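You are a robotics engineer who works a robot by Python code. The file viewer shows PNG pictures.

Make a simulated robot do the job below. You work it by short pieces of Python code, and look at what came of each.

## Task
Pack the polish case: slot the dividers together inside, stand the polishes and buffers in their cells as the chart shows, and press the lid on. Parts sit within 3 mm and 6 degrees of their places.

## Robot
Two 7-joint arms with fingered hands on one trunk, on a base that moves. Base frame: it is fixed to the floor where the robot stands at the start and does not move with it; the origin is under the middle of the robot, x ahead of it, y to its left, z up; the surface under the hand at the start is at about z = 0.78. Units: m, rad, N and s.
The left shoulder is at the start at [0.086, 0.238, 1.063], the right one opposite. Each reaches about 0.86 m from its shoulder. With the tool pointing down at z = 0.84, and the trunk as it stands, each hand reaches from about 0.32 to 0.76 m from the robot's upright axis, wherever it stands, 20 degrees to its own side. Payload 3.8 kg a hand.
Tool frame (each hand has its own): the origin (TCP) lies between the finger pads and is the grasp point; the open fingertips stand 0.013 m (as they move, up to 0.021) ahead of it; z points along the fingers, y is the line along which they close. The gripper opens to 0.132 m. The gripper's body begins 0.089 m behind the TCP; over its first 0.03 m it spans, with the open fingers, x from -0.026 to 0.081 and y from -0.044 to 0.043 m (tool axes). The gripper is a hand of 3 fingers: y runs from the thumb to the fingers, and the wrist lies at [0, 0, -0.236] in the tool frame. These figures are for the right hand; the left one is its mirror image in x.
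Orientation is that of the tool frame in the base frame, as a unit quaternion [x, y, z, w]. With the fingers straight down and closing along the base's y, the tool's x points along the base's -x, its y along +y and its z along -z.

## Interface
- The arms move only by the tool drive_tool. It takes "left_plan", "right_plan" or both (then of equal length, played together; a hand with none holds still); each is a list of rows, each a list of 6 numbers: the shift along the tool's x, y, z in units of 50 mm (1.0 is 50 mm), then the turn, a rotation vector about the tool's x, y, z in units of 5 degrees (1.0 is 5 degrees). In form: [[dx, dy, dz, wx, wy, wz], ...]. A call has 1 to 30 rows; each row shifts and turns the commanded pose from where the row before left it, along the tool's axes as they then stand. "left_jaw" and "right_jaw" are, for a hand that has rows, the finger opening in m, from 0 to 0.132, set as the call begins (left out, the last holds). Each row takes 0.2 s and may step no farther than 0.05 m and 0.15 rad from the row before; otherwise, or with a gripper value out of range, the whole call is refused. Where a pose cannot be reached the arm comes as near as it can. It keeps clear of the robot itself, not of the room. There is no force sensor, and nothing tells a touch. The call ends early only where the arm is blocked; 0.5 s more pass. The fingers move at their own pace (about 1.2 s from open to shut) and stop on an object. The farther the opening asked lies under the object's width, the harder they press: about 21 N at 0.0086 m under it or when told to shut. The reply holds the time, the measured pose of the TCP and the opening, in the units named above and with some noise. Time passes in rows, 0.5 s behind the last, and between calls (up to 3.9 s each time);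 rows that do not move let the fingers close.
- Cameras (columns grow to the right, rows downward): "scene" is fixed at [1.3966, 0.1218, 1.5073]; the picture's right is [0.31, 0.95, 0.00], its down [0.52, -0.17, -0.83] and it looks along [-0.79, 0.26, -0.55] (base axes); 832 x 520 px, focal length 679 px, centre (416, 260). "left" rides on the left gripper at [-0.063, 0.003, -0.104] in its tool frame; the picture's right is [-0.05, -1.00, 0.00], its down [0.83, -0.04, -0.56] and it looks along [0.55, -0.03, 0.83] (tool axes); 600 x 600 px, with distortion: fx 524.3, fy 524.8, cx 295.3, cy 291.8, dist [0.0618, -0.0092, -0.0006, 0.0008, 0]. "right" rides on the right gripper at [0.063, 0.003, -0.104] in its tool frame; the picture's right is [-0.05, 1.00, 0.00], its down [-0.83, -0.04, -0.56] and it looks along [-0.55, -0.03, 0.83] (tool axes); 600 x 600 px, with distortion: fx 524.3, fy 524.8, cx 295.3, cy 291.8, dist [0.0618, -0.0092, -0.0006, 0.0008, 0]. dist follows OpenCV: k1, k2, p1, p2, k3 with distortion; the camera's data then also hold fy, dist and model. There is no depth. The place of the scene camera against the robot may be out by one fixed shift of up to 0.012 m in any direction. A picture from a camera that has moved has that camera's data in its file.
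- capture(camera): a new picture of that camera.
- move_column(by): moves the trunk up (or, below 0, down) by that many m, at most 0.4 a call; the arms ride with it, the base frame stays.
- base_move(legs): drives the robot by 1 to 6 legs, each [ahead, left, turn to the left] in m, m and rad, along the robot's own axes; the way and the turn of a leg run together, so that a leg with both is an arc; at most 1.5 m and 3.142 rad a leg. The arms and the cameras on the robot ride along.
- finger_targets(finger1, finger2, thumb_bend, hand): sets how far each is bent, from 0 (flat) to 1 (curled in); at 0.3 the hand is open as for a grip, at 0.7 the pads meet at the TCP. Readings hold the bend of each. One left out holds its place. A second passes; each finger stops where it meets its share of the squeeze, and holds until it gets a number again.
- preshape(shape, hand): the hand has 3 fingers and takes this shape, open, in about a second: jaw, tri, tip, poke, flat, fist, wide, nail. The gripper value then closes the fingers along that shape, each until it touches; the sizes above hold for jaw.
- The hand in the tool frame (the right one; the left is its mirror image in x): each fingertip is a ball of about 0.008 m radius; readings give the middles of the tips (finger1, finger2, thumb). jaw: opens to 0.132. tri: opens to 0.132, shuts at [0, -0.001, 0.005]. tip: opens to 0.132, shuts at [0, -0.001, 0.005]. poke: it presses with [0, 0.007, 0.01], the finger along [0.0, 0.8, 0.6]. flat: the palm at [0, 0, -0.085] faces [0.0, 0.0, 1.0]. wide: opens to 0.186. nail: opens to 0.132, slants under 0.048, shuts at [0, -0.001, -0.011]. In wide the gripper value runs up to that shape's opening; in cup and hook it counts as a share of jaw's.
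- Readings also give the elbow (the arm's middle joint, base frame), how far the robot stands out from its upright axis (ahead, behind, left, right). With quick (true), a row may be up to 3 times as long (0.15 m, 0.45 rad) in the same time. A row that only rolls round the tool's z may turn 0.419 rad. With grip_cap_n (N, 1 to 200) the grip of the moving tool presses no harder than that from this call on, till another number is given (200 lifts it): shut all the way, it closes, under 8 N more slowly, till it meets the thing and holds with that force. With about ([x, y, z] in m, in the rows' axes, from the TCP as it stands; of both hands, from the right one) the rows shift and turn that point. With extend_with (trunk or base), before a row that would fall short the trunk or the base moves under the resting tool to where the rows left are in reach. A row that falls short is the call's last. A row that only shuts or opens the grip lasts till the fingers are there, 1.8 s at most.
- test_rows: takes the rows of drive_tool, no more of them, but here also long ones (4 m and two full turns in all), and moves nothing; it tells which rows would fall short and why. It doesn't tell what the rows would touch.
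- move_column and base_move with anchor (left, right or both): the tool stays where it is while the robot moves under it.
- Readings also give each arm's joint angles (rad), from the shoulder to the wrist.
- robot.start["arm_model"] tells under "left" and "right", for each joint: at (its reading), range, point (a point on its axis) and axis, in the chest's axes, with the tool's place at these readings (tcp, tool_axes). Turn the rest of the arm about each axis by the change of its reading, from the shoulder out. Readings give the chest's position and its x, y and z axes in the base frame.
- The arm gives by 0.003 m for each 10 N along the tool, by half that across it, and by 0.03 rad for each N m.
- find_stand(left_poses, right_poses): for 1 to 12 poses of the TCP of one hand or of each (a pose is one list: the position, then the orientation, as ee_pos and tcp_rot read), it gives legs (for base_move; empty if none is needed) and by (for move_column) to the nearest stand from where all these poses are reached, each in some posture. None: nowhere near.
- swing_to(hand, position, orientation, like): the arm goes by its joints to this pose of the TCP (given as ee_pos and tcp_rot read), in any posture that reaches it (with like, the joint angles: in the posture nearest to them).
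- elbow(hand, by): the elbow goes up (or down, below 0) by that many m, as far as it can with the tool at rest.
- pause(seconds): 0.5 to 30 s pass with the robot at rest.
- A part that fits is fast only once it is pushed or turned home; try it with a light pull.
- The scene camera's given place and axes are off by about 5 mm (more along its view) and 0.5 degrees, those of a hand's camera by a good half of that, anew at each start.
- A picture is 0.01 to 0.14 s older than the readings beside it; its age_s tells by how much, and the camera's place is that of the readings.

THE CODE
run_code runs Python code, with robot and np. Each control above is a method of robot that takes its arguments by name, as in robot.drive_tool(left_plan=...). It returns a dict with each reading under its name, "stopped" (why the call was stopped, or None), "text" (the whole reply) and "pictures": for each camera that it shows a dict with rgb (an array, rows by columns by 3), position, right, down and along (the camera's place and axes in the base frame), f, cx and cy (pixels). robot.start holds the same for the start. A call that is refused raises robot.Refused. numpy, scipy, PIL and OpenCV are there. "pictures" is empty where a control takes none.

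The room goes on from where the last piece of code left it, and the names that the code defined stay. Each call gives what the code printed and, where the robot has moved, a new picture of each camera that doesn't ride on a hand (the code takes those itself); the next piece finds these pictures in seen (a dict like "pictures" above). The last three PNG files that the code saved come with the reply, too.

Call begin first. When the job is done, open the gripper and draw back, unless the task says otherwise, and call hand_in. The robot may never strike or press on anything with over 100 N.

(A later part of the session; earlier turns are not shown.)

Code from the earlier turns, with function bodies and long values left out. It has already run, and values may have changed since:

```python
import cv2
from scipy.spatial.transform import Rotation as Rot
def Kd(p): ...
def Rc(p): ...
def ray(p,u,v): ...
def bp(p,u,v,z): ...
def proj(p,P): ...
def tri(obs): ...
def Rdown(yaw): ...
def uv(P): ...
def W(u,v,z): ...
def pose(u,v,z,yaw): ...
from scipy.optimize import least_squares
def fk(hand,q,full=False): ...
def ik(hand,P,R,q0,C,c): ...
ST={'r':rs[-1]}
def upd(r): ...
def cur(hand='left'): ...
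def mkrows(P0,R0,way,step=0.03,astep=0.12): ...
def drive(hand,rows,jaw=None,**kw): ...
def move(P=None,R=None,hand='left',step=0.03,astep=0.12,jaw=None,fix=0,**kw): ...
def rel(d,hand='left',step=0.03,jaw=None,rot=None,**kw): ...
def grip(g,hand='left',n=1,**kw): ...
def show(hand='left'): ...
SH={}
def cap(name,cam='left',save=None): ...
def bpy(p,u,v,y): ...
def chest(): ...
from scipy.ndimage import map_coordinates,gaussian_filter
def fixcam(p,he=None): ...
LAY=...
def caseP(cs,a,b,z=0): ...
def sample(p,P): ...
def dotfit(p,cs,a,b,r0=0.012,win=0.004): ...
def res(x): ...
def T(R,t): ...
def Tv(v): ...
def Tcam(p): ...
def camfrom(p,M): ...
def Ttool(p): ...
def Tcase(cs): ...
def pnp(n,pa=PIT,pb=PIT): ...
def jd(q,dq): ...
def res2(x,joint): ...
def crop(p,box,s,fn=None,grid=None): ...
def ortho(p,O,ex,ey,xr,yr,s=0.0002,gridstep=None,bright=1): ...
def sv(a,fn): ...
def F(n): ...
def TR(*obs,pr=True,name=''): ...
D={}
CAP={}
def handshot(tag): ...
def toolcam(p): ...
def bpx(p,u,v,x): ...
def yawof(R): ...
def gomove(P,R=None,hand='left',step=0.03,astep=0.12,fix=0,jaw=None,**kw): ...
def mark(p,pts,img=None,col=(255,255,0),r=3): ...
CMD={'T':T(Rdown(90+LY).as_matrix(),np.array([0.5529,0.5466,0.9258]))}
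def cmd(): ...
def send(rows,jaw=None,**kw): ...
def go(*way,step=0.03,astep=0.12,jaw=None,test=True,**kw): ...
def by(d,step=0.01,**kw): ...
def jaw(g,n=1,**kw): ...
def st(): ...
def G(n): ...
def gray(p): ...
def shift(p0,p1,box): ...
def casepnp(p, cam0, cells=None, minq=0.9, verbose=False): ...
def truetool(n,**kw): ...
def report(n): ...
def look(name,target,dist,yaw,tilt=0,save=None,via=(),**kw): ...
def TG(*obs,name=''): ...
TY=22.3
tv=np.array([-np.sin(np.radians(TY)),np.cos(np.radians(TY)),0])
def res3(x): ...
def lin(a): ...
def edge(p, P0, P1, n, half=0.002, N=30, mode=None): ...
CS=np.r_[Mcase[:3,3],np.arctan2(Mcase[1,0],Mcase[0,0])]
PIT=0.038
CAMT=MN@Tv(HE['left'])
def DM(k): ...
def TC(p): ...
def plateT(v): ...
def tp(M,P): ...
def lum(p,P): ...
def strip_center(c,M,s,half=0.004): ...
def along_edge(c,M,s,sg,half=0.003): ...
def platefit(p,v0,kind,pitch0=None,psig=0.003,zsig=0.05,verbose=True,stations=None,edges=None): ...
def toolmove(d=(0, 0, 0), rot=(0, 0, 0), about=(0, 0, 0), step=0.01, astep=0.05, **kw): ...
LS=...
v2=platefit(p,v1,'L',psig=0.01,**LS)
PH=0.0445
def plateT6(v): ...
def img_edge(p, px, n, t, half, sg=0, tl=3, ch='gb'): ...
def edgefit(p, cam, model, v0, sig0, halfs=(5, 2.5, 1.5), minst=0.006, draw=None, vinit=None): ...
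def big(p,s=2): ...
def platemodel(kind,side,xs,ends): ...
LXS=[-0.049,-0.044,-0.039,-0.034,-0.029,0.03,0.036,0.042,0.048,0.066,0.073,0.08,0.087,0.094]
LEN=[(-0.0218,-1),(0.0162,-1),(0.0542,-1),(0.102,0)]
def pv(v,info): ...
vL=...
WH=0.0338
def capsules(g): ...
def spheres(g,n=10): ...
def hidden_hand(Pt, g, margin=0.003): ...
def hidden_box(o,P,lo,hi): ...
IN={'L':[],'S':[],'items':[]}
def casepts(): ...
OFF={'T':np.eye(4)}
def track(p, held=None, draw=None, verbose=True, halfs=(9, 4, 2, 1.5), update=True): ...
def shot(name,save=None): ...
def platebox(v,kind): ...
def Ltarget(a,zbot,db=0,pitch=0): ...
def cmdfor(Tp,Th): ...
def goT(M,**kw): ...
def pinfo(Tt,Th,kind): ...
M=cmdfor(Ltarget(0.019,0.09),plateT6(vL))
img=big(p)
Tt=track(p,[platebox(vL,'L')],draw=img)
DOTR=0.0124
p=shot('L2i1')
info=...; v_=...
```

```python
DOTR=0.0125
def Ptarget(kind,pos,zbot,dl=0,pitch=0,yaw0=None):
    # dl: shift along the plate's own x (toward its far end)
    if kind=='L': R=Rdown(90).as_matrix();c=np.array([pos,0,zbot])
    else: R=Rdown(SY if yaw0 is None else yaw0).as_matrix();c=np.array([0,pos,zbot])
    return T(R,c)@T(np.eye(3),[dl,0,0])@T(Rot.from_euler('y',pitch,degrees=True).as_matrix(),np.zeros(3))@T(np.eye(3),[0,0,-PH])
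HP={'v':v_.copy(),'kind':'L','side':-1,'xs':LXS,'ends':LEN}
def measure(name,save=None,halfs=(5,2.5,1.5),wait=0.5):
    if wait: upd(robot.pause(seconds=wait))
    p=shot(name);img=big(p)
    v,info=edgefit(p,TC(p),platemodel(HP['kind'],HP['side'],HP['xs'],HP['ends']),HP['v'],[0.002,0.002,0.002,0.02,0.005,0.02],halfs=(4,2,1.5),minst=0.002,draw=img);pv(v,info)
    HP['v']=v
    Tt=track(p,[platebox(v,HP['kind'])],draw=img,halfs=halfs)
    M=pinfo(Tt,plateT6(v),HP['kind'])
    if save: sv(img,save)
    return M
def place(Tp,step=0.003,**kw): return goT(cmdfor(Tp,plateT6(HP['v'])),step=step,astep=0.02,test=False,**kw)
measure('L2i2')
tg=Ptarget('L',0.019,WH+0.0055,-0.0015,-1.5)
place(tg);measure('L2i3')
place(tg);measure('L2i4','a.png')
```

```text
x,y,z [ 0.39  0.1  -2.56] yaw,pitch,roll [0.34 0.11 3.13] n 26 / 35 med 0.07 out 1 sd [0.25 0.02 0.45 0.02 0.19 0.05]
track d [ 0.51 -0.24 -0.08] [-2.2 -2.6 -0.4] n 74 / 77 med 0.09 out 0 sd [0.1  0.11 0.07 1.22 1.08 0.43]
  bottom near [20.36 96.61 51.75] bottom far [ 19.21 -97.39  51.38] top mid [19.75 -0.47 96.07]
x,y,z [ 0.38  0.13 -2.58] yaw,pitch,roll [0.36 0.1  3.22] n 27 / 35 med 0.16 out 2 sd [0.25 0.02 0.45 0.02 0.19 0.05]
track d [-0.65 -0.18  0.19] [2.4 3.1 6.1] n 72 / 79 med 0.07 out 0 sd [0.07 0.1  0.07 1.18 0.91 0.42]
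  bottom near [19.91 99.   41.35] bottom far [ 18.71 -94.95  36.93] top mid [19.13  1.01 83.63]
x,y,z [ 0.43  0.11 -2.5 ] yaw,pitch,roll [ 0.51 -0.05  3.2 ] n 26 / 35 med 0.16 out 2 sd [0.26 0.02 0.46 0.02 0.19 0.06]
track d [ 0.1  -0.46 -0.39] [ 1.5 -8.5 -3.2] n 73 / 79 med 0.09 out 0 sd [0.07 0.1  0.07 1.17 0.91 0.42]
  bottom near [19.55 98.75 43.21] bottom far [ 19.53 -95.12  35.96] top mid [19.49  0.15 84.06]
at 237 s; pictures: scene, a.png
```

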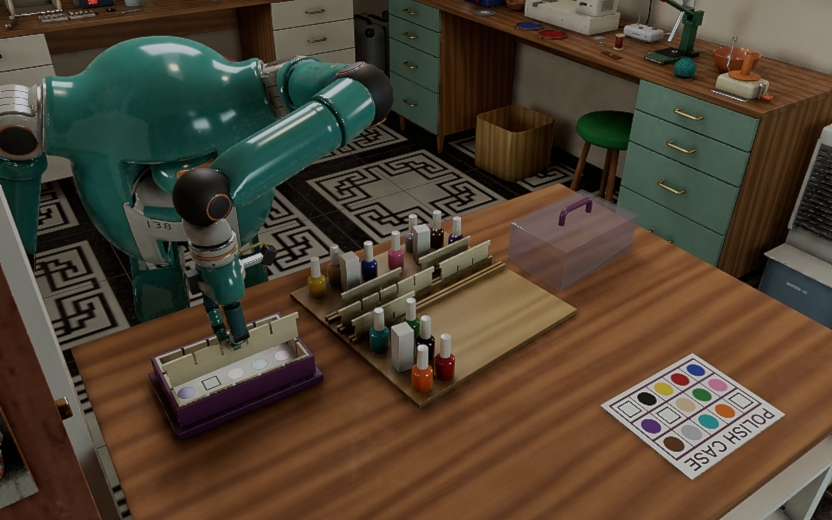

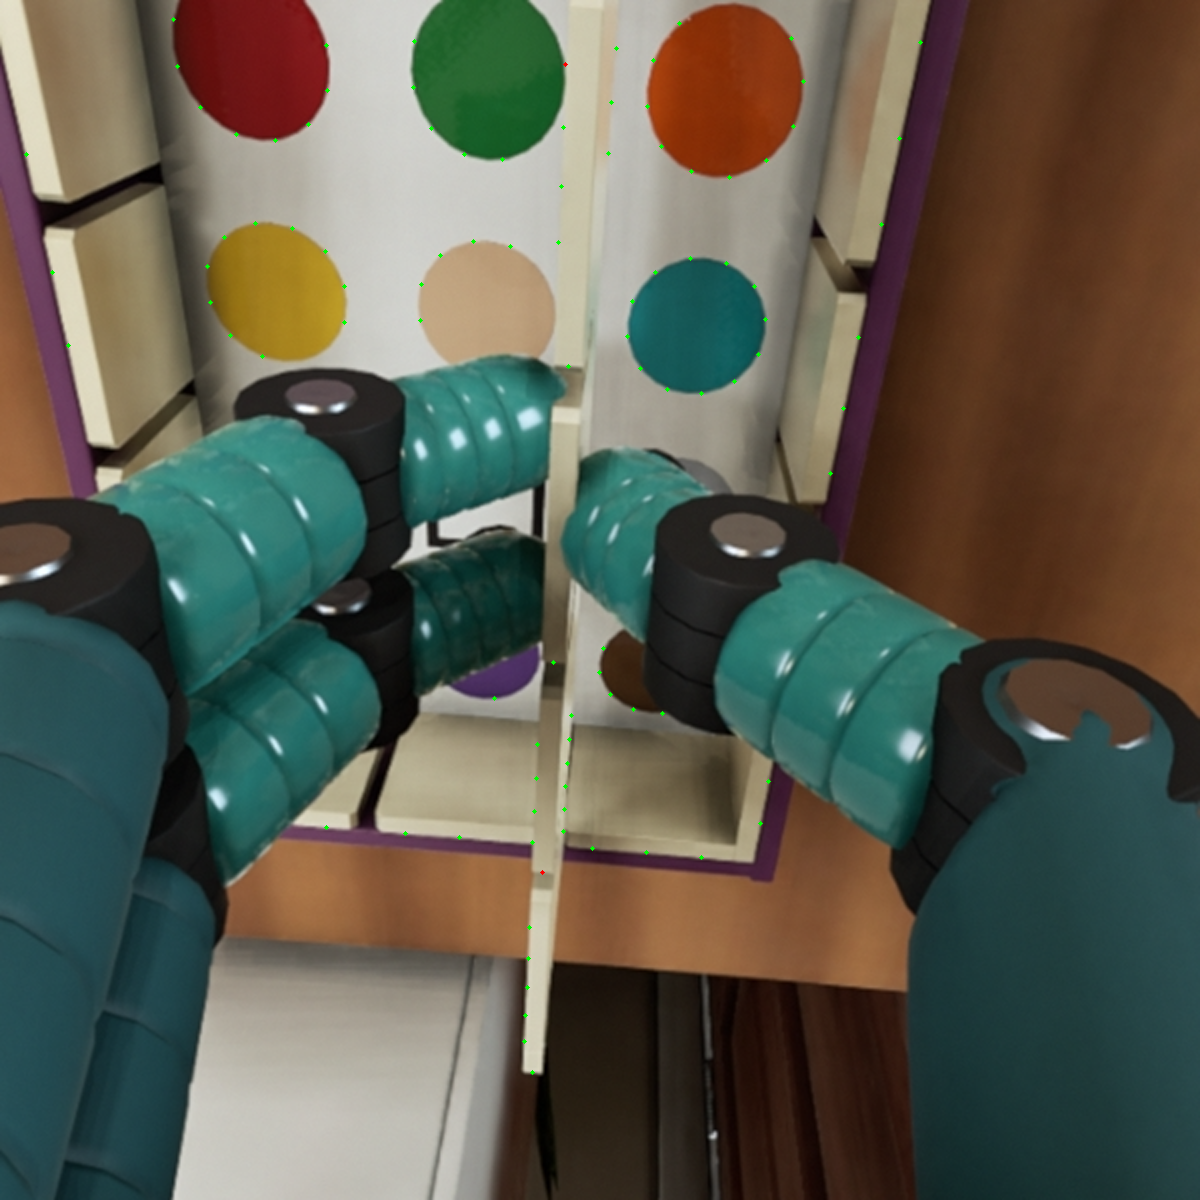

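```python
def nudge(d,step=0.002,**kw):
    return by(Tcase(CS)[:3,:3]@np.array(d,float),step=step,**kw)
nudge([-0.0005,0,-0.0055]);measure('L2i5')
```

```text
x,y,z [ 0.33  0.12 -2.72] yaw,pitch,roll [ 0.39 -0.11  3.29] n 26 / 35 med 0.12 out 2 sd [0.26 0.02 0.46 0.02 0.19 0.06]
track d [ 0.01  0.75 -0.02] [ 0.1 -0.1  0.1] n 74 / 82 med 0.08 out 0 sd [0.06 0.09 0.06 1.14 0.83 0.4 ]
  bottom near [18.19 98.91 38.13] bottom far [ 18.56 -94.94  30.63] top mid [18.25  0.27 78.85]
at 238 s; pictures: scene
```

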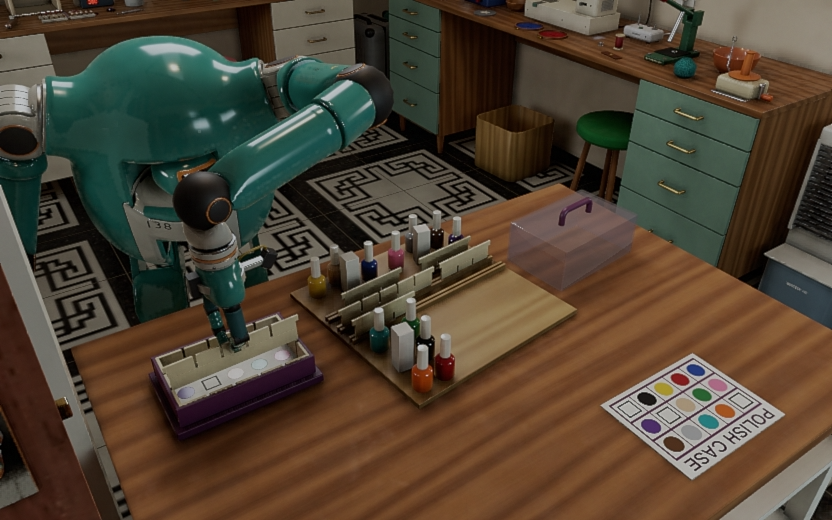

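```python
nudge([0.0005,-0.0025,0]);M=measure('L2i6')
def level(M,kind,frac=1.0):
    L=0.097 if kind=='L' else 0.059
    pit=np.degrees(np.arcsin(M[2,0]))   # far end higher -> positive
    toolmove(rot=plateT6(HP['v'])[:3,1]*(-pit*frac),about=tp(plateT6(HP['v']),[L,0,PH]),step=0.002,astep=0.012)
near=tp(M,[-0.097,0,PH])
if abs(near[0]-0.019)<0.0008 and near[1]<0.0971:
    level(M,'L',0.9);M=measure('L2i7','a.png')
```

```text
x,y,z [ 0.88  0.08 -1.62] yaw,pitch,roll [ 0.39 -0.46  3.35] n 27 / 35 med 0.10 out 2 sd [0.26 0.02 0.47 0.02 0.2  0.05]
track d [-0.25  0.39  0.05] [ 0.  -0.8 -0.4] n 73 / 79 med 0.08 out 0 sd [0.06 0.09 0.07 1.19 0.89 0.42]
  bottom near [18.33 96.43 37.65] bottom far [ 18.71 -97.37  28.82] top mid [18.35 -2.5  77.69]
x,y,z [ 1.    0.06 -1.45] yaw,pitch,roll [ 0.65 -0.8   3.03] n 25 / 35 med 0.11 out 1 sd [0.26 0.02 0.48 0.02 0.2  0.05]
track d [ 0.32 -0.63 -0.65] [1.6 3.6 0. ] n 70 / 75 med 0.08 out 0 sd [0.06 0.09 0.07 1.17 0.86 0.4 ]
  bottom near [19.33 96.3  30.36] bottom far [ 18.77 -97.7   29.07] top mid [19.05 -1.   74.22]
at 241 s; pictures: scene, a.png
```

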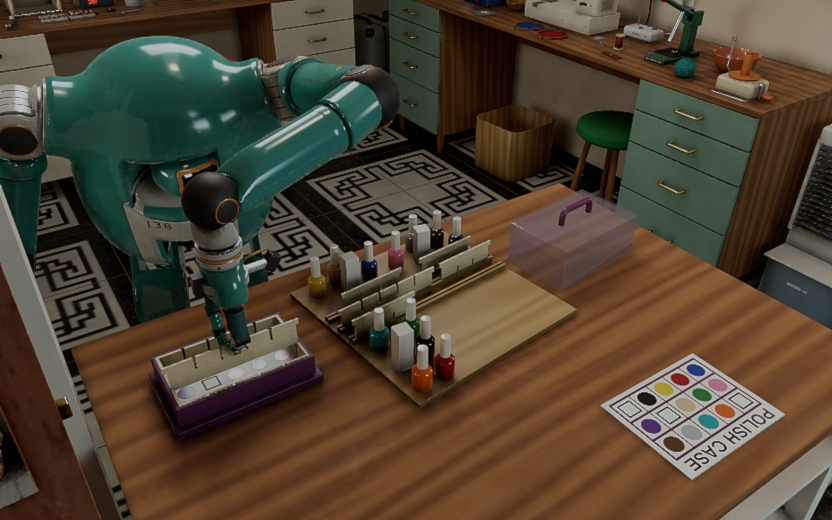

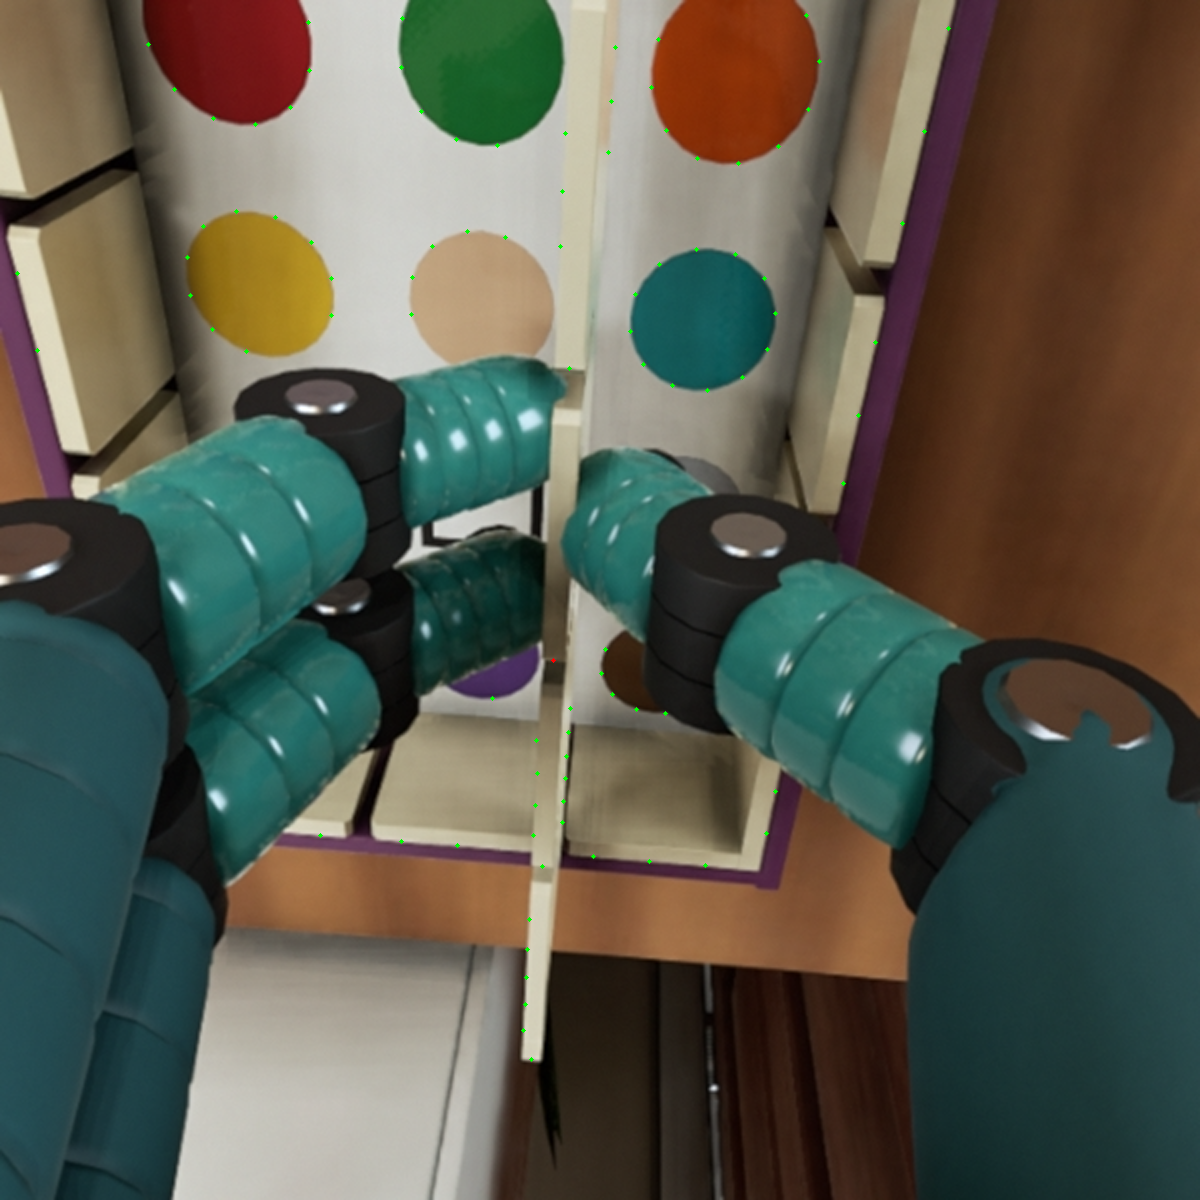

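```python
nudge([0,0.0005,-0.004]);M=measure('L2i8')
for k in range(5):
    zb=tp(M,[0,0,PH])[2];v0=HP['v'].copy()
    if zb<0.002: break
    c=tp(M,[0,0,PH/2])
    nudge([np.clip(0.019-c[0],-.0004,.0004),np.clip(-c[1],-.0004,.0004),-min(0.007,zb-0.0005)]);M=measure('L2j%d'%k,'a.png')
    if abs(HP['v'][2]-v0[2])>0.0015 or abs(HP['v'][4]-v0[4])>0.015: print('slip');break
st()
```

```text
x,y,z [ 0.37  0.03 -2.75] yaw,pitch,roll [ 0.69 -0.75  3.19] n 26 / 35 med 0.16 out 1 sd [0.26 0.02 0.46 0.02 0.19 0.06]
track d [0.06 0.15 0.01] [0.6 0.2 0. ] n 73 / 78 med 0.08 out 0 sd [0.05 0.08 0.07 1.15 0.82 0.39]
  bottom near [19.5  97.34 27.56] bottom far [ 18.8  -96.65  26.47] top mid [19.    0.1  71.51]
x,y,z [ 0.35 -0.25 -2.56] yaw,pitch,roll [ 0.27 -0.85  3.21] n 26 / 35 med 0.12 out 1 sd [0.26 0.02 0.46 0.02 0.19 0.06]
track d [-0.13  0.4   0.09] [-0.5  0.3  0.2] n 75 / 80 med 0.07 out 0 sd [0.04 0.07 0.06 1.08 0.72 0.35]
  bottom near [18.62 97.37 20.47] bottom far [ 19.28 -96.62  19.02] top mid [18.82  0.04 64.24]
x,y,z [ 0.36 -0.26 -2.56] yaw,pitch,roll [ 0.22 -0.71  2.91] n 26 / 35 med 0.13 out 3 sd [0.26 0.02 0.46 0.02 0.19 0.07]
track d [-0.29  0.02  0.11] [-0.   0.3  0.1] n 78 / 83 med 0.09 out 0 sd [0.03 0.05 0.05 0.94 0.62 0.32]
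  bottom near [18.43 97.35 13.09] bottom far [ 19.27 -96.65  12.17] top mid [18.94  0.14 57.13]
x,y,z [ 0.4  -0.25 -2.46] yaw,pitch,roll [ 0.22 -0.59  2.72] n 27 / 35 med 0.14 out 1 sd [0.26 0.02 0.45 0.02 0.19 0.06]
track d [-0.31  0.11 -0.85] [-0.3 -0.1  0. ] n 77 / 82 med 0.08 out 0 sd [0.03 0.05 0.05 0.91 0.58 0.3 ]
  bottom near [18.31 97.31  6.65] bottom far [ 19.17 -96.68   6.13] top mid [18.99  0.2  50.89]
x,y,z [ 0.49 -0.25 -2.32] yaw,pitch,roll [ 0.25 -0.6   2.69] n 27 / 35 med 0.14 out 0 sd [0.26 0.02 0.47 0.02 0.19 0.05]
track d [-0.29  0.1   0.37] [ 0.3  0.3 -0.2] n 79 / 83 med 0.09 out 1 sd [0.02 0.04 0.05 0.85 0.53 0.28]
  bottom near [18.34 97.26  0.24] bottom far [ 19.17 -96.74  -0.24] top mid [19.02  0.15 44.5 ]
cmd [0.5951 0.101  0.8374] yaw 106.16 read-cmd mm [ 0.1 -0.9  1.4] mrad [3. 1. 3.] gap 0.0001 q [2.182, 0.801, -1.662, 1.471, -1.258, 1.33, 1.353] t 248.9
at 249 s; pictures: scene, a.png
```

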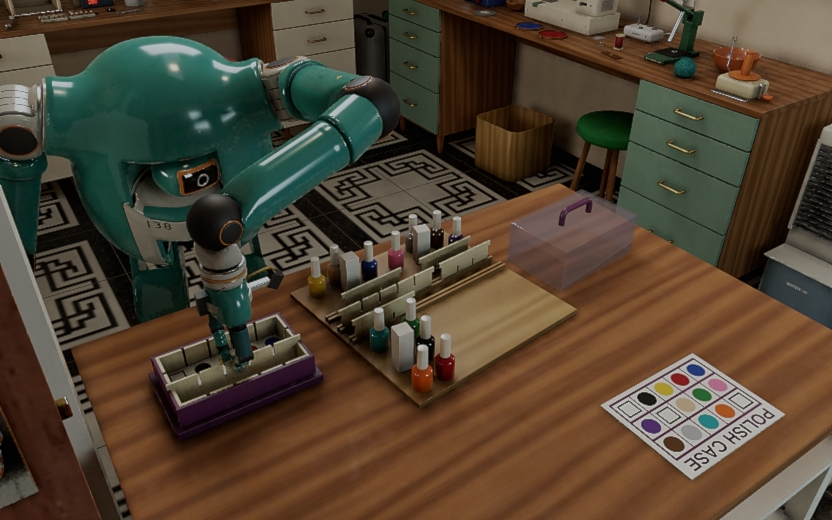

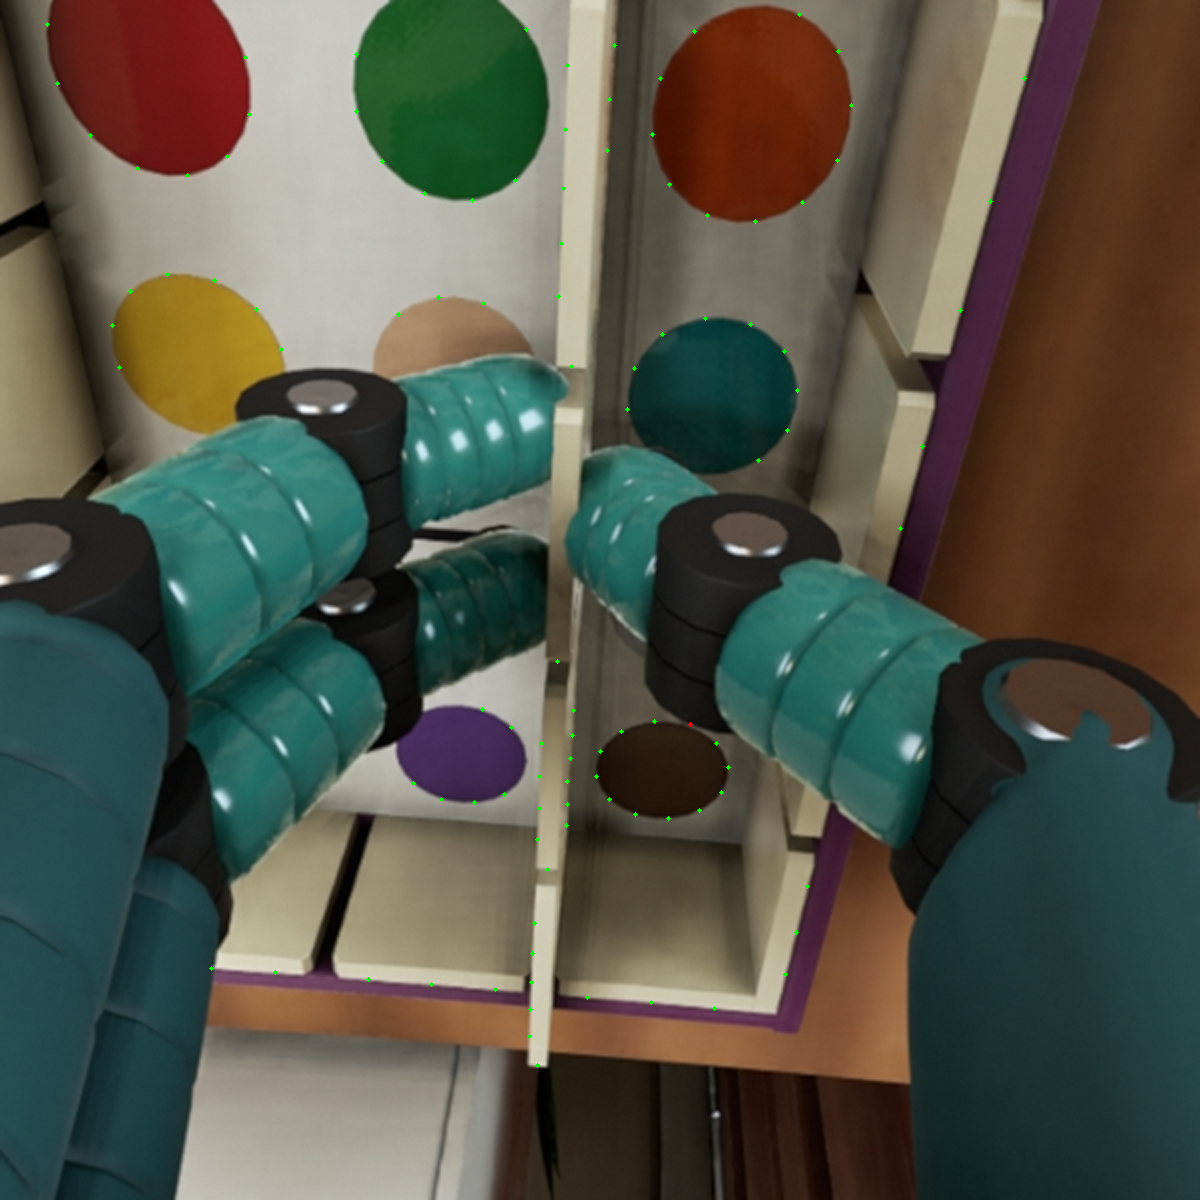

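```python
nudge([0,0,-0.0015]);M=measure('L2k0')
jaw(0.012,n=2);M=measure('L2k1')
IN['L'].append(0.019)
by([0,0,0.04],step=0.02);upd(robot.pause(seconds=0.5))
p=shot('L2k2','a.png')
```

```text
x,y,z [ 0.61 -0.25 -2.28] yaw,pitch,roll [ 0.25 -0.58  2.68] n 27 / 35 med 0.15 out 0 sd [0.26 0.02 0.46 0.02 0.19 0.05]
track d [ 0.04  0.15 -1.33] [ 0.5  0.2 -0.1] n 81 / 86 med 0.09 out 0 sd [0.02 0.04 0.05 0.85 0.52 0.27]
  bottom near [18.27 97.1  -0.02] bottom far [ 19.12 -96.9   -0.39] top mid [18.94  0.01 44.3 ]
x,y,z [ 0.5  -0.07 -3.6 ] yaw,pitch,roll [ 0.48 -0.53  2.69] n 27 / 35 med 0.06 out 0 sd [0.26 0.02 0.47 0.02 0.2  0.05]
track d [ 0.26 -0.46  1.43] [-0.4 -0.1  0. ] n 85 / 89 med 0.09 out 0 sd [0.02 0.04 0.05 0.83 0.51 0.26]
  bottom near [18.93 96.91 -0.24] bottom far [ 19.01 -97.09  -0.42] top mid [19.22 -0.13 44.17]
at 253 s; pictures: scene, a.png
```

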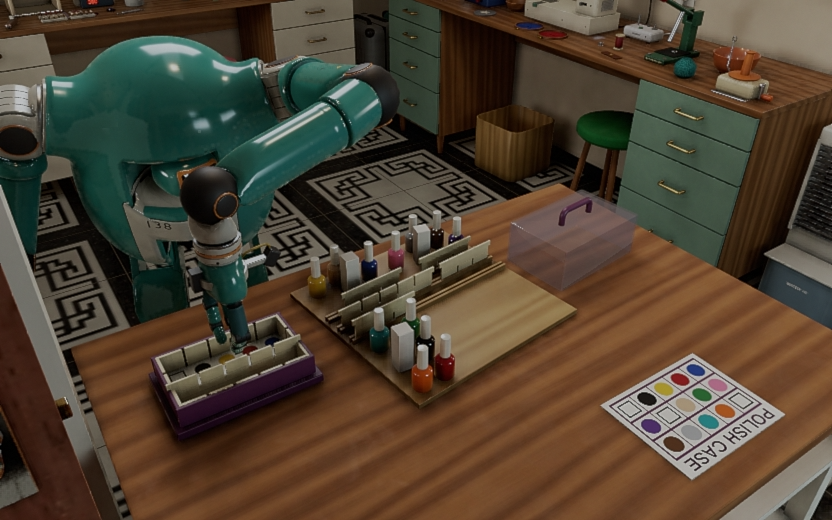

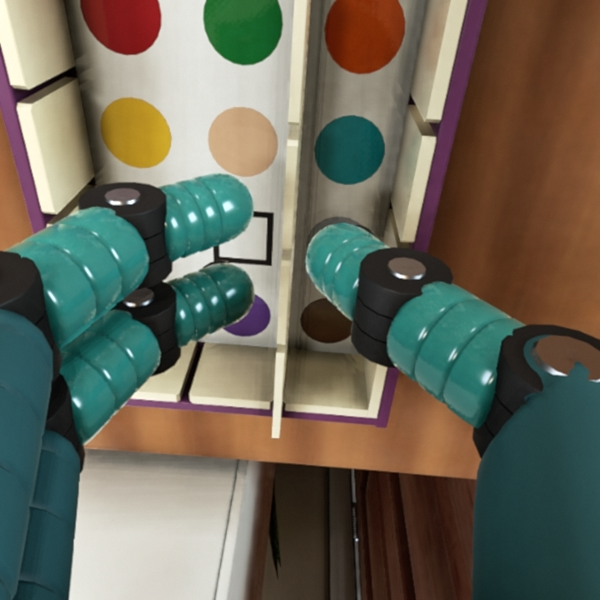

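```python
print(TR(('t1',85,440),('t3',135,248),name='buf1 c'),TR(('t1',137,437),('t3',188,238),('t5',341,462),pr=False))
print(TR(('t2',93,403),('t4',148,176),('t3',495,66),name='buf2 c'),TR(('t2',146,412),('t4',142,224),('t3',489,134),name='buf2 c'))
ZB=0.8625
def quad(n,pts,z):
    Q=np.array([bp(F(n),*q,z) for q in pts]);c=Q.mean(0);d=(Q[1]-Q[0]+Q[2]-Q[3])/2;e=(Q[3]-Q[0]+Q[2]-Q[1])/2
    return c,np.linalg.norm(d),np.linalg.norm(e),np.degrees(np.arctan2(d[1],d[0]))%90,np.degrees(np.arctan2(e[1],e[0]))%90
for a in [('t1',[(81,385),(142,381),(138,438),(84,441)]),('t3',[(114,199),(173,182),(189,238),(134,249)])]: print('b1',quad(*a,ZB))
for a in [('t4',[(148,173),(213,186),(202,240),(142,224)]),('t3',[(496,60),(569,62),(552,133),(488,135)]),('t2',[(100,353),(155,363),(147,412),(93,403)])]: print('b2',quad(*a,ZB))
for a in [('t5',[(508,56),(568,84),(530,153),(468,139)]),('hj12',[(305,113),(356,106),(358,148),(316,165)])]: print('b3',quad(*a,ZB))
print(bp(F('hj12'),273,38,0.866),bp(F('hj12'),205,88,0.866),bp(F('hj12'),262,175,0.866))
```

```text
buf1 c [0.4123 0.3151 0.8955] uv [0.4824 0.1912 0.8955] err [2.5 2.7]
[0.4123 0.3151 0.8955] [0.4251 0.3161 0.8714]
buf2 c [0.3464 0.4507 0.8638] uv [0.4558 0.3396 0.8638] err [2.2 3.2 2.3]
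buf2 c [0.3701 0.4526 0.8643] uv [0.4792 0.3349 0.8643] err [1.5 2.7 2.3]
[0.3464 0.4507 0.8638] [0.3701 0.4526 0.8643]
b1 (array([0.4122, 0.3127, 0.8625]), np.float64(0.025981795264835683), np.float64(0.027058074203961942), np.float64(15.165321178732782), np.float64(9.391962467231323))
b1 (array([0.4122, 0.3154, 0.8625]), np.float64(0.02621996853691642), np.float64(0.024780314907929944), np.float64(16.767901038920243), np.float64(13.255131026161562))
b2 (array([0.3575, 0.4641, 0.8625]), np.float64(0.026647229394893474), np.float64(0.024271638481101865), np.float64(4.145536726595054), np.float64(3.3907893154184445))
b2 (array([0.3571, 0.4653, 0.8625]), np.float64(0.026400302817194375), np.float64(0.026661143927822508), np.float64(1.7498929046419676), np.float64(5.399966851870022))
b2 (array([0.3578, 0.4638, 0.8625]), np.float64(0.02567603598791108), np.float64(0.024729979770023627), np.float64(1.224994803991842), np.float64(2.0335099984394702))
b3 (array([0.6322, 0.3444, 0.8625]), np.float64(0.024643776157545892), np.float64(0.02725868954253863), np.float64(6.775882303517278), np.float64(11.225055636313812))
b3 (array([0.6299, 0.3412, 0.8625]), np.float64(0.025295996175294877), np.float64(0.02526792908516326), np.float64(89.37919102666814), np.float64(85.0163619450243))
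[0.6826 0.3591 0.866 ] [0.67   0.3984 0.866 ] [0.6194 0.3843 0.866 ]
at 253 s; pictures: none, as the robot has not moved
```

```python
ZT=0.789
ITEM={k:dict(c=np.r_[v[:2],ZT],kind='bottle') for k,v in CAP.items()}
ITEM['red']['c'][:2]=[0.6715,0.398];ITEM['orange']=dict(c=np.array([0.684,0.359,ZT]),kind='bottle')
ITEM['buf1']=dict(c=np.array([0.4122,0.3135,ZT]),kind='buf',yaw=14)
ITEM['buf2']=dict(c=np.array([0.3575,0.4645,ZT]),kind='buf',yaw=3)
ITEM['buf3']=dict(c=np.array([0.631,0.343,ZT]),kind='buf',yaw=3)
PL={k:dict(c=np.r_[DM(k)[:2],ZT],yaw=TY,L=0.102 if k[0]=='L' else 0.064) for k in D if k!='L2'}
def sdbox(P,c,yaw,h):
    q=Rot.from_euler('z',-yaw,degrees=True).apply(P-c);q=abs(q-[0,0,h[2]])-h
    return np.linalg.norm(np.maximum(q,0),axis=1)+np.minimum(q.max(1),0)
def sdcyl(P,c,r,z0,z1):
    q=np.c_[np.linalg.norm(P[:,:2]-c[:2],axis=1)-r,abs(P[:,2]-c[2]-(z0+z1)/2)-(z1-z0)/2]
    return np.linalg.norm(np.maximum(q,0),axis=1)+np.minimum(q.max(1),0)
BH=0.077;BUFH=0.075
def sditem(P,o):
    if o['kind']=='bottle': return np.minimum(sdcyl(P,o['c'],0.007,0.04,BH),sdcyl(P,o['c'],0.0145,0,0.046))
    return sdbox(P,o['c'],o['yaw'],np.array([.0128,.0128,BUFH/2]))
def clearance(M,g,skip=(),items=None,plates=None):
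    C_,R_=spheres(g,14);P=tp(M,C_);out={}
    for k,o in (ITEM if items is None else items).items():
        if k not in skip: out[k]=(sditem(P,o)-R_).min()
    for k,o in (PL if plates is None else plates).items():
        if k not in skip: out[k]=(sdbox(P,o['c'],o['yaw'],np.array([.0015,o['L'],0.0223]))-R_).min()
    return sorted([(round(v*1000,1),k) for k,v in out.items()])
def TM(P,yaw): return T(Rdown(yaw).as_matrix(),np.array(P,float))
print('L1',clearance(TM(np.r_[DM('L1')[:2],0.8325],90+TY),0.010,['L1'])[:4])
for k in ('S1','S2','S3','S4'):
    for yaw in (90+TY,TY-90):
        for s in (-0.03,-0.015,0,0.015,0.03):
            print(k,round(yaw),s,[(float(a),b) for a,b in clearance(TM(np.r_[DM(k)[:2],0.8325]+tv*s,yaw),0.010,[k,'L1'])[:3]])
```

```text
L1 [(np.float64(2.0), 'S1'), (np.float64(5.0), 'S4'), (np.float64(13.7), 'buf1'), (np.float64(26.8), 'green')]
S1 112 -0.03 [(-12.6, 'buf1'), (21.1, 'yellow'), (27.1, 'beige')]
S1 112 -0.015 [(-12.7, 'buf1'), (26.1, 'blue'), (28.5, 'beige')]
S1 112 0 [(-13.3, 'buf1'), (12.5, 'blue'), (27.1, 'beige')]
S1 112 0.015 [(-7.3, 'buf1'), (1.3, 'blue'), (30.7, 'beige')]
S1 112 0.03 [(-1.6, 'blue'), (7.4, 'buf1'), (31.8, 'S4')]
S1 -68 -0.03 [(-6.8, 'buf1'), (29.0, 'S4'), (29.4, 'yellow')]
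S1 -68 -0.015 [(-11.1, 'buf1'), (27.7, 'beige'), (29.0, 'S4')]
S1 -68 0 [(-9.8, 'buf1'), (23.6, 'blue'), (29.0, 'S4')]
S1 -68 0.015 [(4.7, 'buf1'), (10.7, 'blue'), (29.0, 'S4')]
S1 -68 0.03 [(1.4, 'blue'), (19.3, 'buf1'), (29.0, 'S4')]
S2 112 -0.03 [(-17.3, 'buf2'), (4.9, 'S3'), (14.3, 'pink')]
S2 112 -0.015 [(-15.7, 'buf2'), (4.9, 'S3'), (22.9, 'grey')]
S2 112 0 [(-13.3, 'buf2'), (4.9, 'S3'), (17.7, 'brown')]
S2 112 0.015 [(-0.4, 'buf2'), (3.0, 'purple'), (4.9, 'S3')]
S2 112 0.03 [(-9.3, 'purple'), (4.9, 'S3'), (5.4, 'brown')]
S2 -68 -0.03 [(-13.1, 'buf2'), (1.9, 'S3'), (25.7, 'pink')]
S2 -68 -0.015 [(-14.6, 'buf2'), (1.9, 'S3'), (24.2, 'grey')]
S2 -68 0 [(-2.3, 'buf2'), (1.9, 'S3'), (24.0, 'grey')]
S2 -68 0.015 [(1.9, 'S3'), (11.2, 'buf2'), (15.1, 'purple')]
S2 -68 0.03 [(0.9, 'purple'), (1.9, 'S3'), (8.1, 'brown')]
S3 112 -0.03 [(1.9, 'S2'), (7.7, 'buf2'), (37.3, 'purple')]
S3 112 -0.015 [(1.9, 'S2'), (5.8, 'buf2'), (23.1, 'purple')]
S3 112 0 [(1.9, 'S2'), (9.8, 'purple'), (14.4, 'buf2')]
S3 112 0.015 [(-0.3, 'purple'), (1.9, 'S2'), (27.3, 'buf2')]
S3 112 0.03 [(-0.5, 'purple'), (1.9, 'S2'), (39.9, 'brown')]
S3 -68 -0.03 [(4.9, 'S2'), (6.8, 'buf2'), (48.9, 'purple')]
S3 -68 -0.015 [(4.9, 'S2'), (13.1, 'buf2'), (34.5, 'purple')]
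S3 -68 0 [(4.9, 'S2'), (20.7, 'purple'), (25.0, 'buf2')]
S3 -68 0.015 [(4.9, 'S2'), (8.2, 'purple'), (38.6, 'buf2')]
S3 -68 0.03 [(0.5, 'purple'), (4.9, 'S2'), (41.1, 'brown')]
S4 112 -0.03 [(-8.3, 'teal'), (24.7, 'buf3'), (28.8, 'green')]
S4 112 -0.015 [(6.6, 'teal'), (14.2, 'green'), (29.0, 'S1')]
S4 112 0 [(0.2, 'green'), (19.7, 'teal'), (29.0, 'S1')]
S4 112 0.015 [(-8.4, 'green'), (29.0, 'S1'), (33.4, 'teal')]
S4 112 0.03 [(-1.4, 'green'), (29.0, 'S1'), (41.7, 'black')]
S4 -68 -0.03 [(-14.1, 'teal'), (17.0, 'green'), (20.3, 'buf3')]
S4 -68 -0.015 [(-4.8, 'teal'), (2.3, 'green'), (24.8, 'buf3')]
S4 -68 0 [(-9.7, 'green'), (7.8, 'teal'), (29.7, 'buf3')]
S4 -68 0.015 [(-4.9, 'green'), (21.1, 'teal'), (31.8, 'S1')]
S4 -68 0.03 [(-9.7, 'green'), (31.8, 'S1'), (35.3, 'teal')]
at 253 s; pictures: none, as the robot has not moved
```

```python
def hover_plate(k,s,roll=0,z=0.865):
    m=np.r_[PL[k]['c'][:2],0]+tv*s
    P0=cmd()[0]
    go(np.r_[P0[:2],max(P0[2],0.93)],(np.r_[m[:2],0.93],90+TY),jaw=0.010)
    go((np.r_[m[:2],z+0.02],90+TY),step=0.02);upd(robot.pause(seconds=0.5))
hover_plate('L1',0,z=0.86)
p=shot('L1h');v=platefit(p,[0,0,0.046,0,0],'L')
toolmove([v[0],v[1],v[2]-0.018],[0,0,np.degrees(v[3])]);upd(robot.pause(seconds=0.5))
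p=shot('L1h2','a.png');v=platefit(p,[0,0,0.018,0,0],'L');st()
```

```text
plate x,y,z mm [-0.4   1.4  46.75] yaw,pitch deg [-0.18  0.03] res [-0.4  0.4  0.2  0.2 -0.5 -0.5  0.2 -0.3  0.4  0.1 -0.  -0.3  1.1 -0.5] w [2.92 2.92 2.87 2.95 2.99 2.81 2.81 2.89 2.77 2.91]
plate x,y,z mm [-0.37  0.3  17.42] yaw,pitch deg [ 0.32 -0.04] res [-0.1  0.3 -0.2 -0.5  0.1  0.4  0.6  0.1 -0.4 -0.2  0.3 -2.   0.7  0. ] w [2.88 2.89 2.91 2.89 2.75 2.74 2.89 2.97 2.95 2.93]
cmd [0.4819 0.3641 0.8513] yaw 112.48 read-cmd mm [1.2 0.  1.1] mrad [1. 2. 2.] gap 0.0101 q [2.15, 1.677, -1.733, 2.114, -1.4, 1.318, 1.239] t 258.6
at 259 s; pictures: scene, a.png
```

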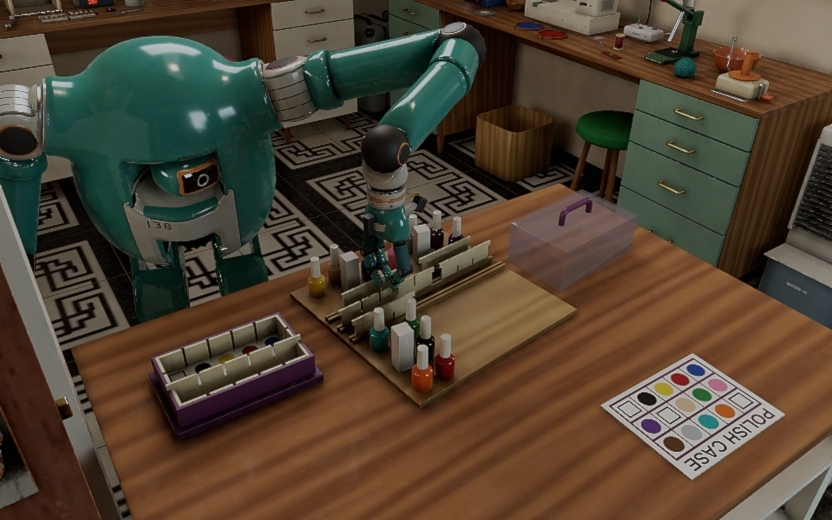

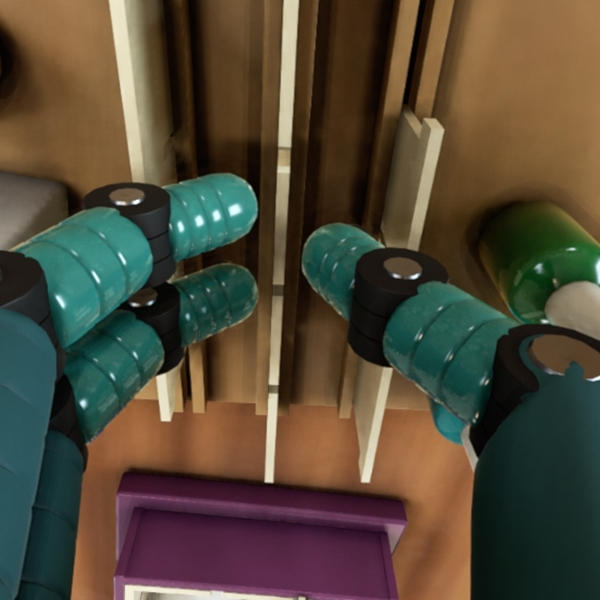

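```python
toolmove([v[0],v[1],v[2]+0.001],step=0.005)
p=shot('L1g0');v=platefit(p,[0,0,-0.001,0,0],'L')
assert abs(v[1])<0.0015 and abs(v[2]+0.001)<0.002
jaw(0.0,n=2);st()
p=shot('L1g1');v1=platefit(p,v,'L',**LS)
by([0,0,0.015],step=0.005);by([0,0,0.09],step=0.02);del PL['L1']
upd(robot.pause(seconds=0.5))
p=shot('L1g3');img=big(p)
PH=0.0443
vL,info=edgefit(p,TC(p),platemodel('L',-1,LXS,LEN),np.r_[v1,np.radians(3.)],[0.002,0.002,0.002,0.02,0.005,0.05],draw=img,minst=0.002);pv(vL,info)
sv(img[:,300:900],'a.png')
```

```text
plate x,y,z mm [ 0.29  0.   -1.05] yaw,pitch deg [0.31 0.04] res [ 0.2 -0.3  0.1 -0.   0.2 -0.1 -0.3 -0.5  0.3  0.5  0.  -0.5  1.7 -0.5] w [2.9  2.9  2.91 2.82 2.81 2.83 2.96 2.89 2.84 2.84]
cmd [0.4814 0.3643 0.8328] yaw 112.48 read-cmd mm [1.1 0.4 2.3] mrad [1. 2. 5.] gap 0.0005 q [2.11, 1.665, -1.745, 2.117, -1.435, 1.274, 1.25] t 260.8
plate x,y,z mm [-0.17  0.04 -2.21] yaw,pitch deg [0.34 0.18] res [ 0.1 -0.3  0.2 -0.2 -0.2  0.1  0.1 -0.1  0.2 -0.2  0.1  1.9 -1.3] w [2.88 2.88 2.9  2.79 2.84 2.93 2.89 2.85 2.9 ]
x,y,z [ 0.23  0.23 -1.91] yaw,pitch,roll [0.87 0.1  3.15] n 27 / 35 med 0.10 out 1 sd [0.25 0.02 0.46 0.02 0.19 0.05]
at 264 s; pictures: scene, a.png
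```

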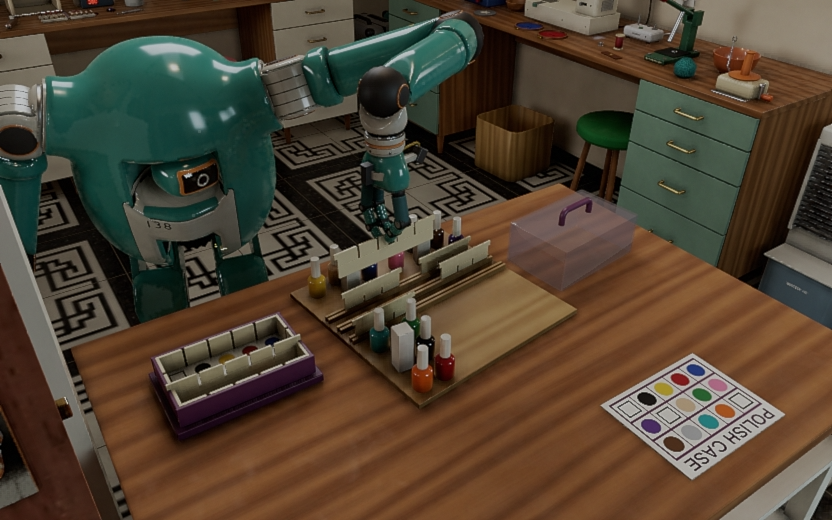

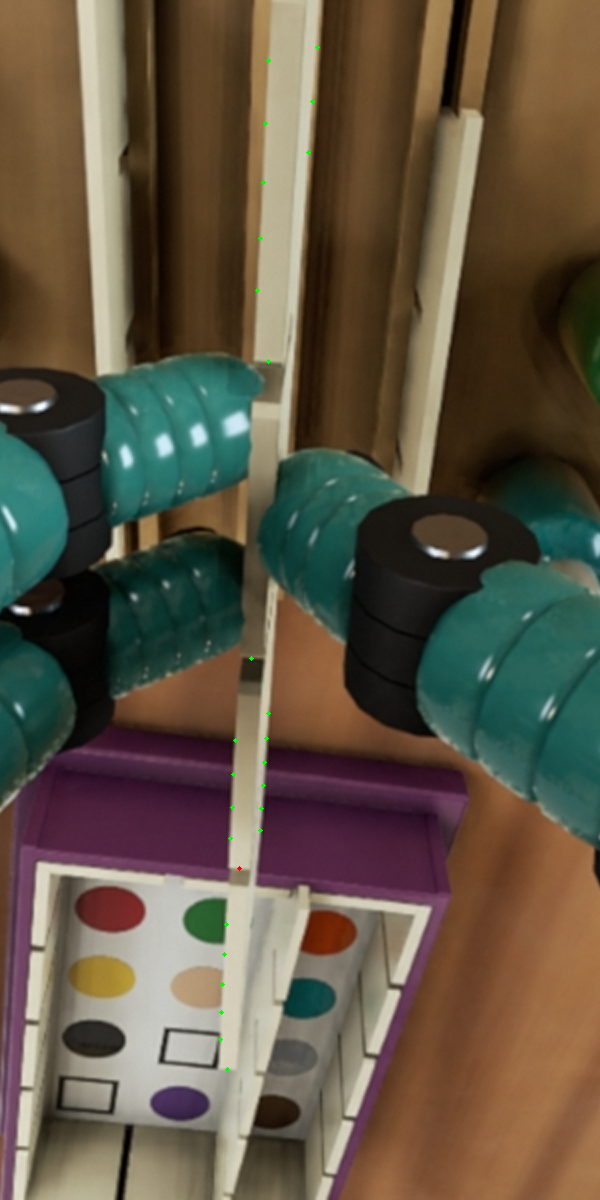

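```python
HP.update(v=vL.copy(),kind='L',side=-1,xs=LXS,ends=LEN)
def corners(M,kind):
    L=0.097 if kind=='L' else 0.059
    return tp(M,[-L,0,PH]),tp(M,[L,0,PH])
tg=Ptarget('L',-0.019,WH+0.02,-0.0015,-1.6)
M=cmdfor(tg,plateT6(vL))
goT(T(M[:3,:3],np.r_[M[:2,3],0.94]),step=0.025);goT(M,step=0.015)
M=measure('L1i0',halfs=(9,4,2,1.5))
tg=Ptarget('L',-0.019,WH+0.0055,-0.0015,-1.6)
place(tg,step=0.005);M=measure('L1i1','a.png')
```

```text
x,y,z [ 0.19  0.23 -2.05] yaw,pitch,roll [0.95 0.06 3.38] n 27 / 35 med 0.08 out 1 sd [0.25 0.02 0.46 0.02 0.19 0.05]
track d [ 0.44 -0.35  0.2 ] [ 0.1  1.8 -0.4] n 72 / 80 med 0.08 out 0 sd [0.09 0.11 0.07 1.2  0.95 0.44]
  bottom near [-18.37  98.03  56.3 ] bottom far [-18.55 -95.9   51.12] top mid [-18.65  -0.12  97.99]
x,y,z [ 0.17  0.23 -2.08] yaw,pitch,roll [0.93 0.02 3.42] n 26 / 35 med 0.12 out 3 sd [0.26 0.02 0.47 0.02 0.19 0.06]
track d [-0.88  0.06  0.03] [-3.1 -4.1  1. ] n 71 / 78 med 0.09 out 0 sd [0.07 0.1  0.07 1.22 0.85 0.44]
  bottom near [-19.09  99.54  42.5 ] bottom far [-19.27 -94.36  36.17] top mid [-19.07   1.15  83.61]
at 270 s; pictures: scene, a.png
```

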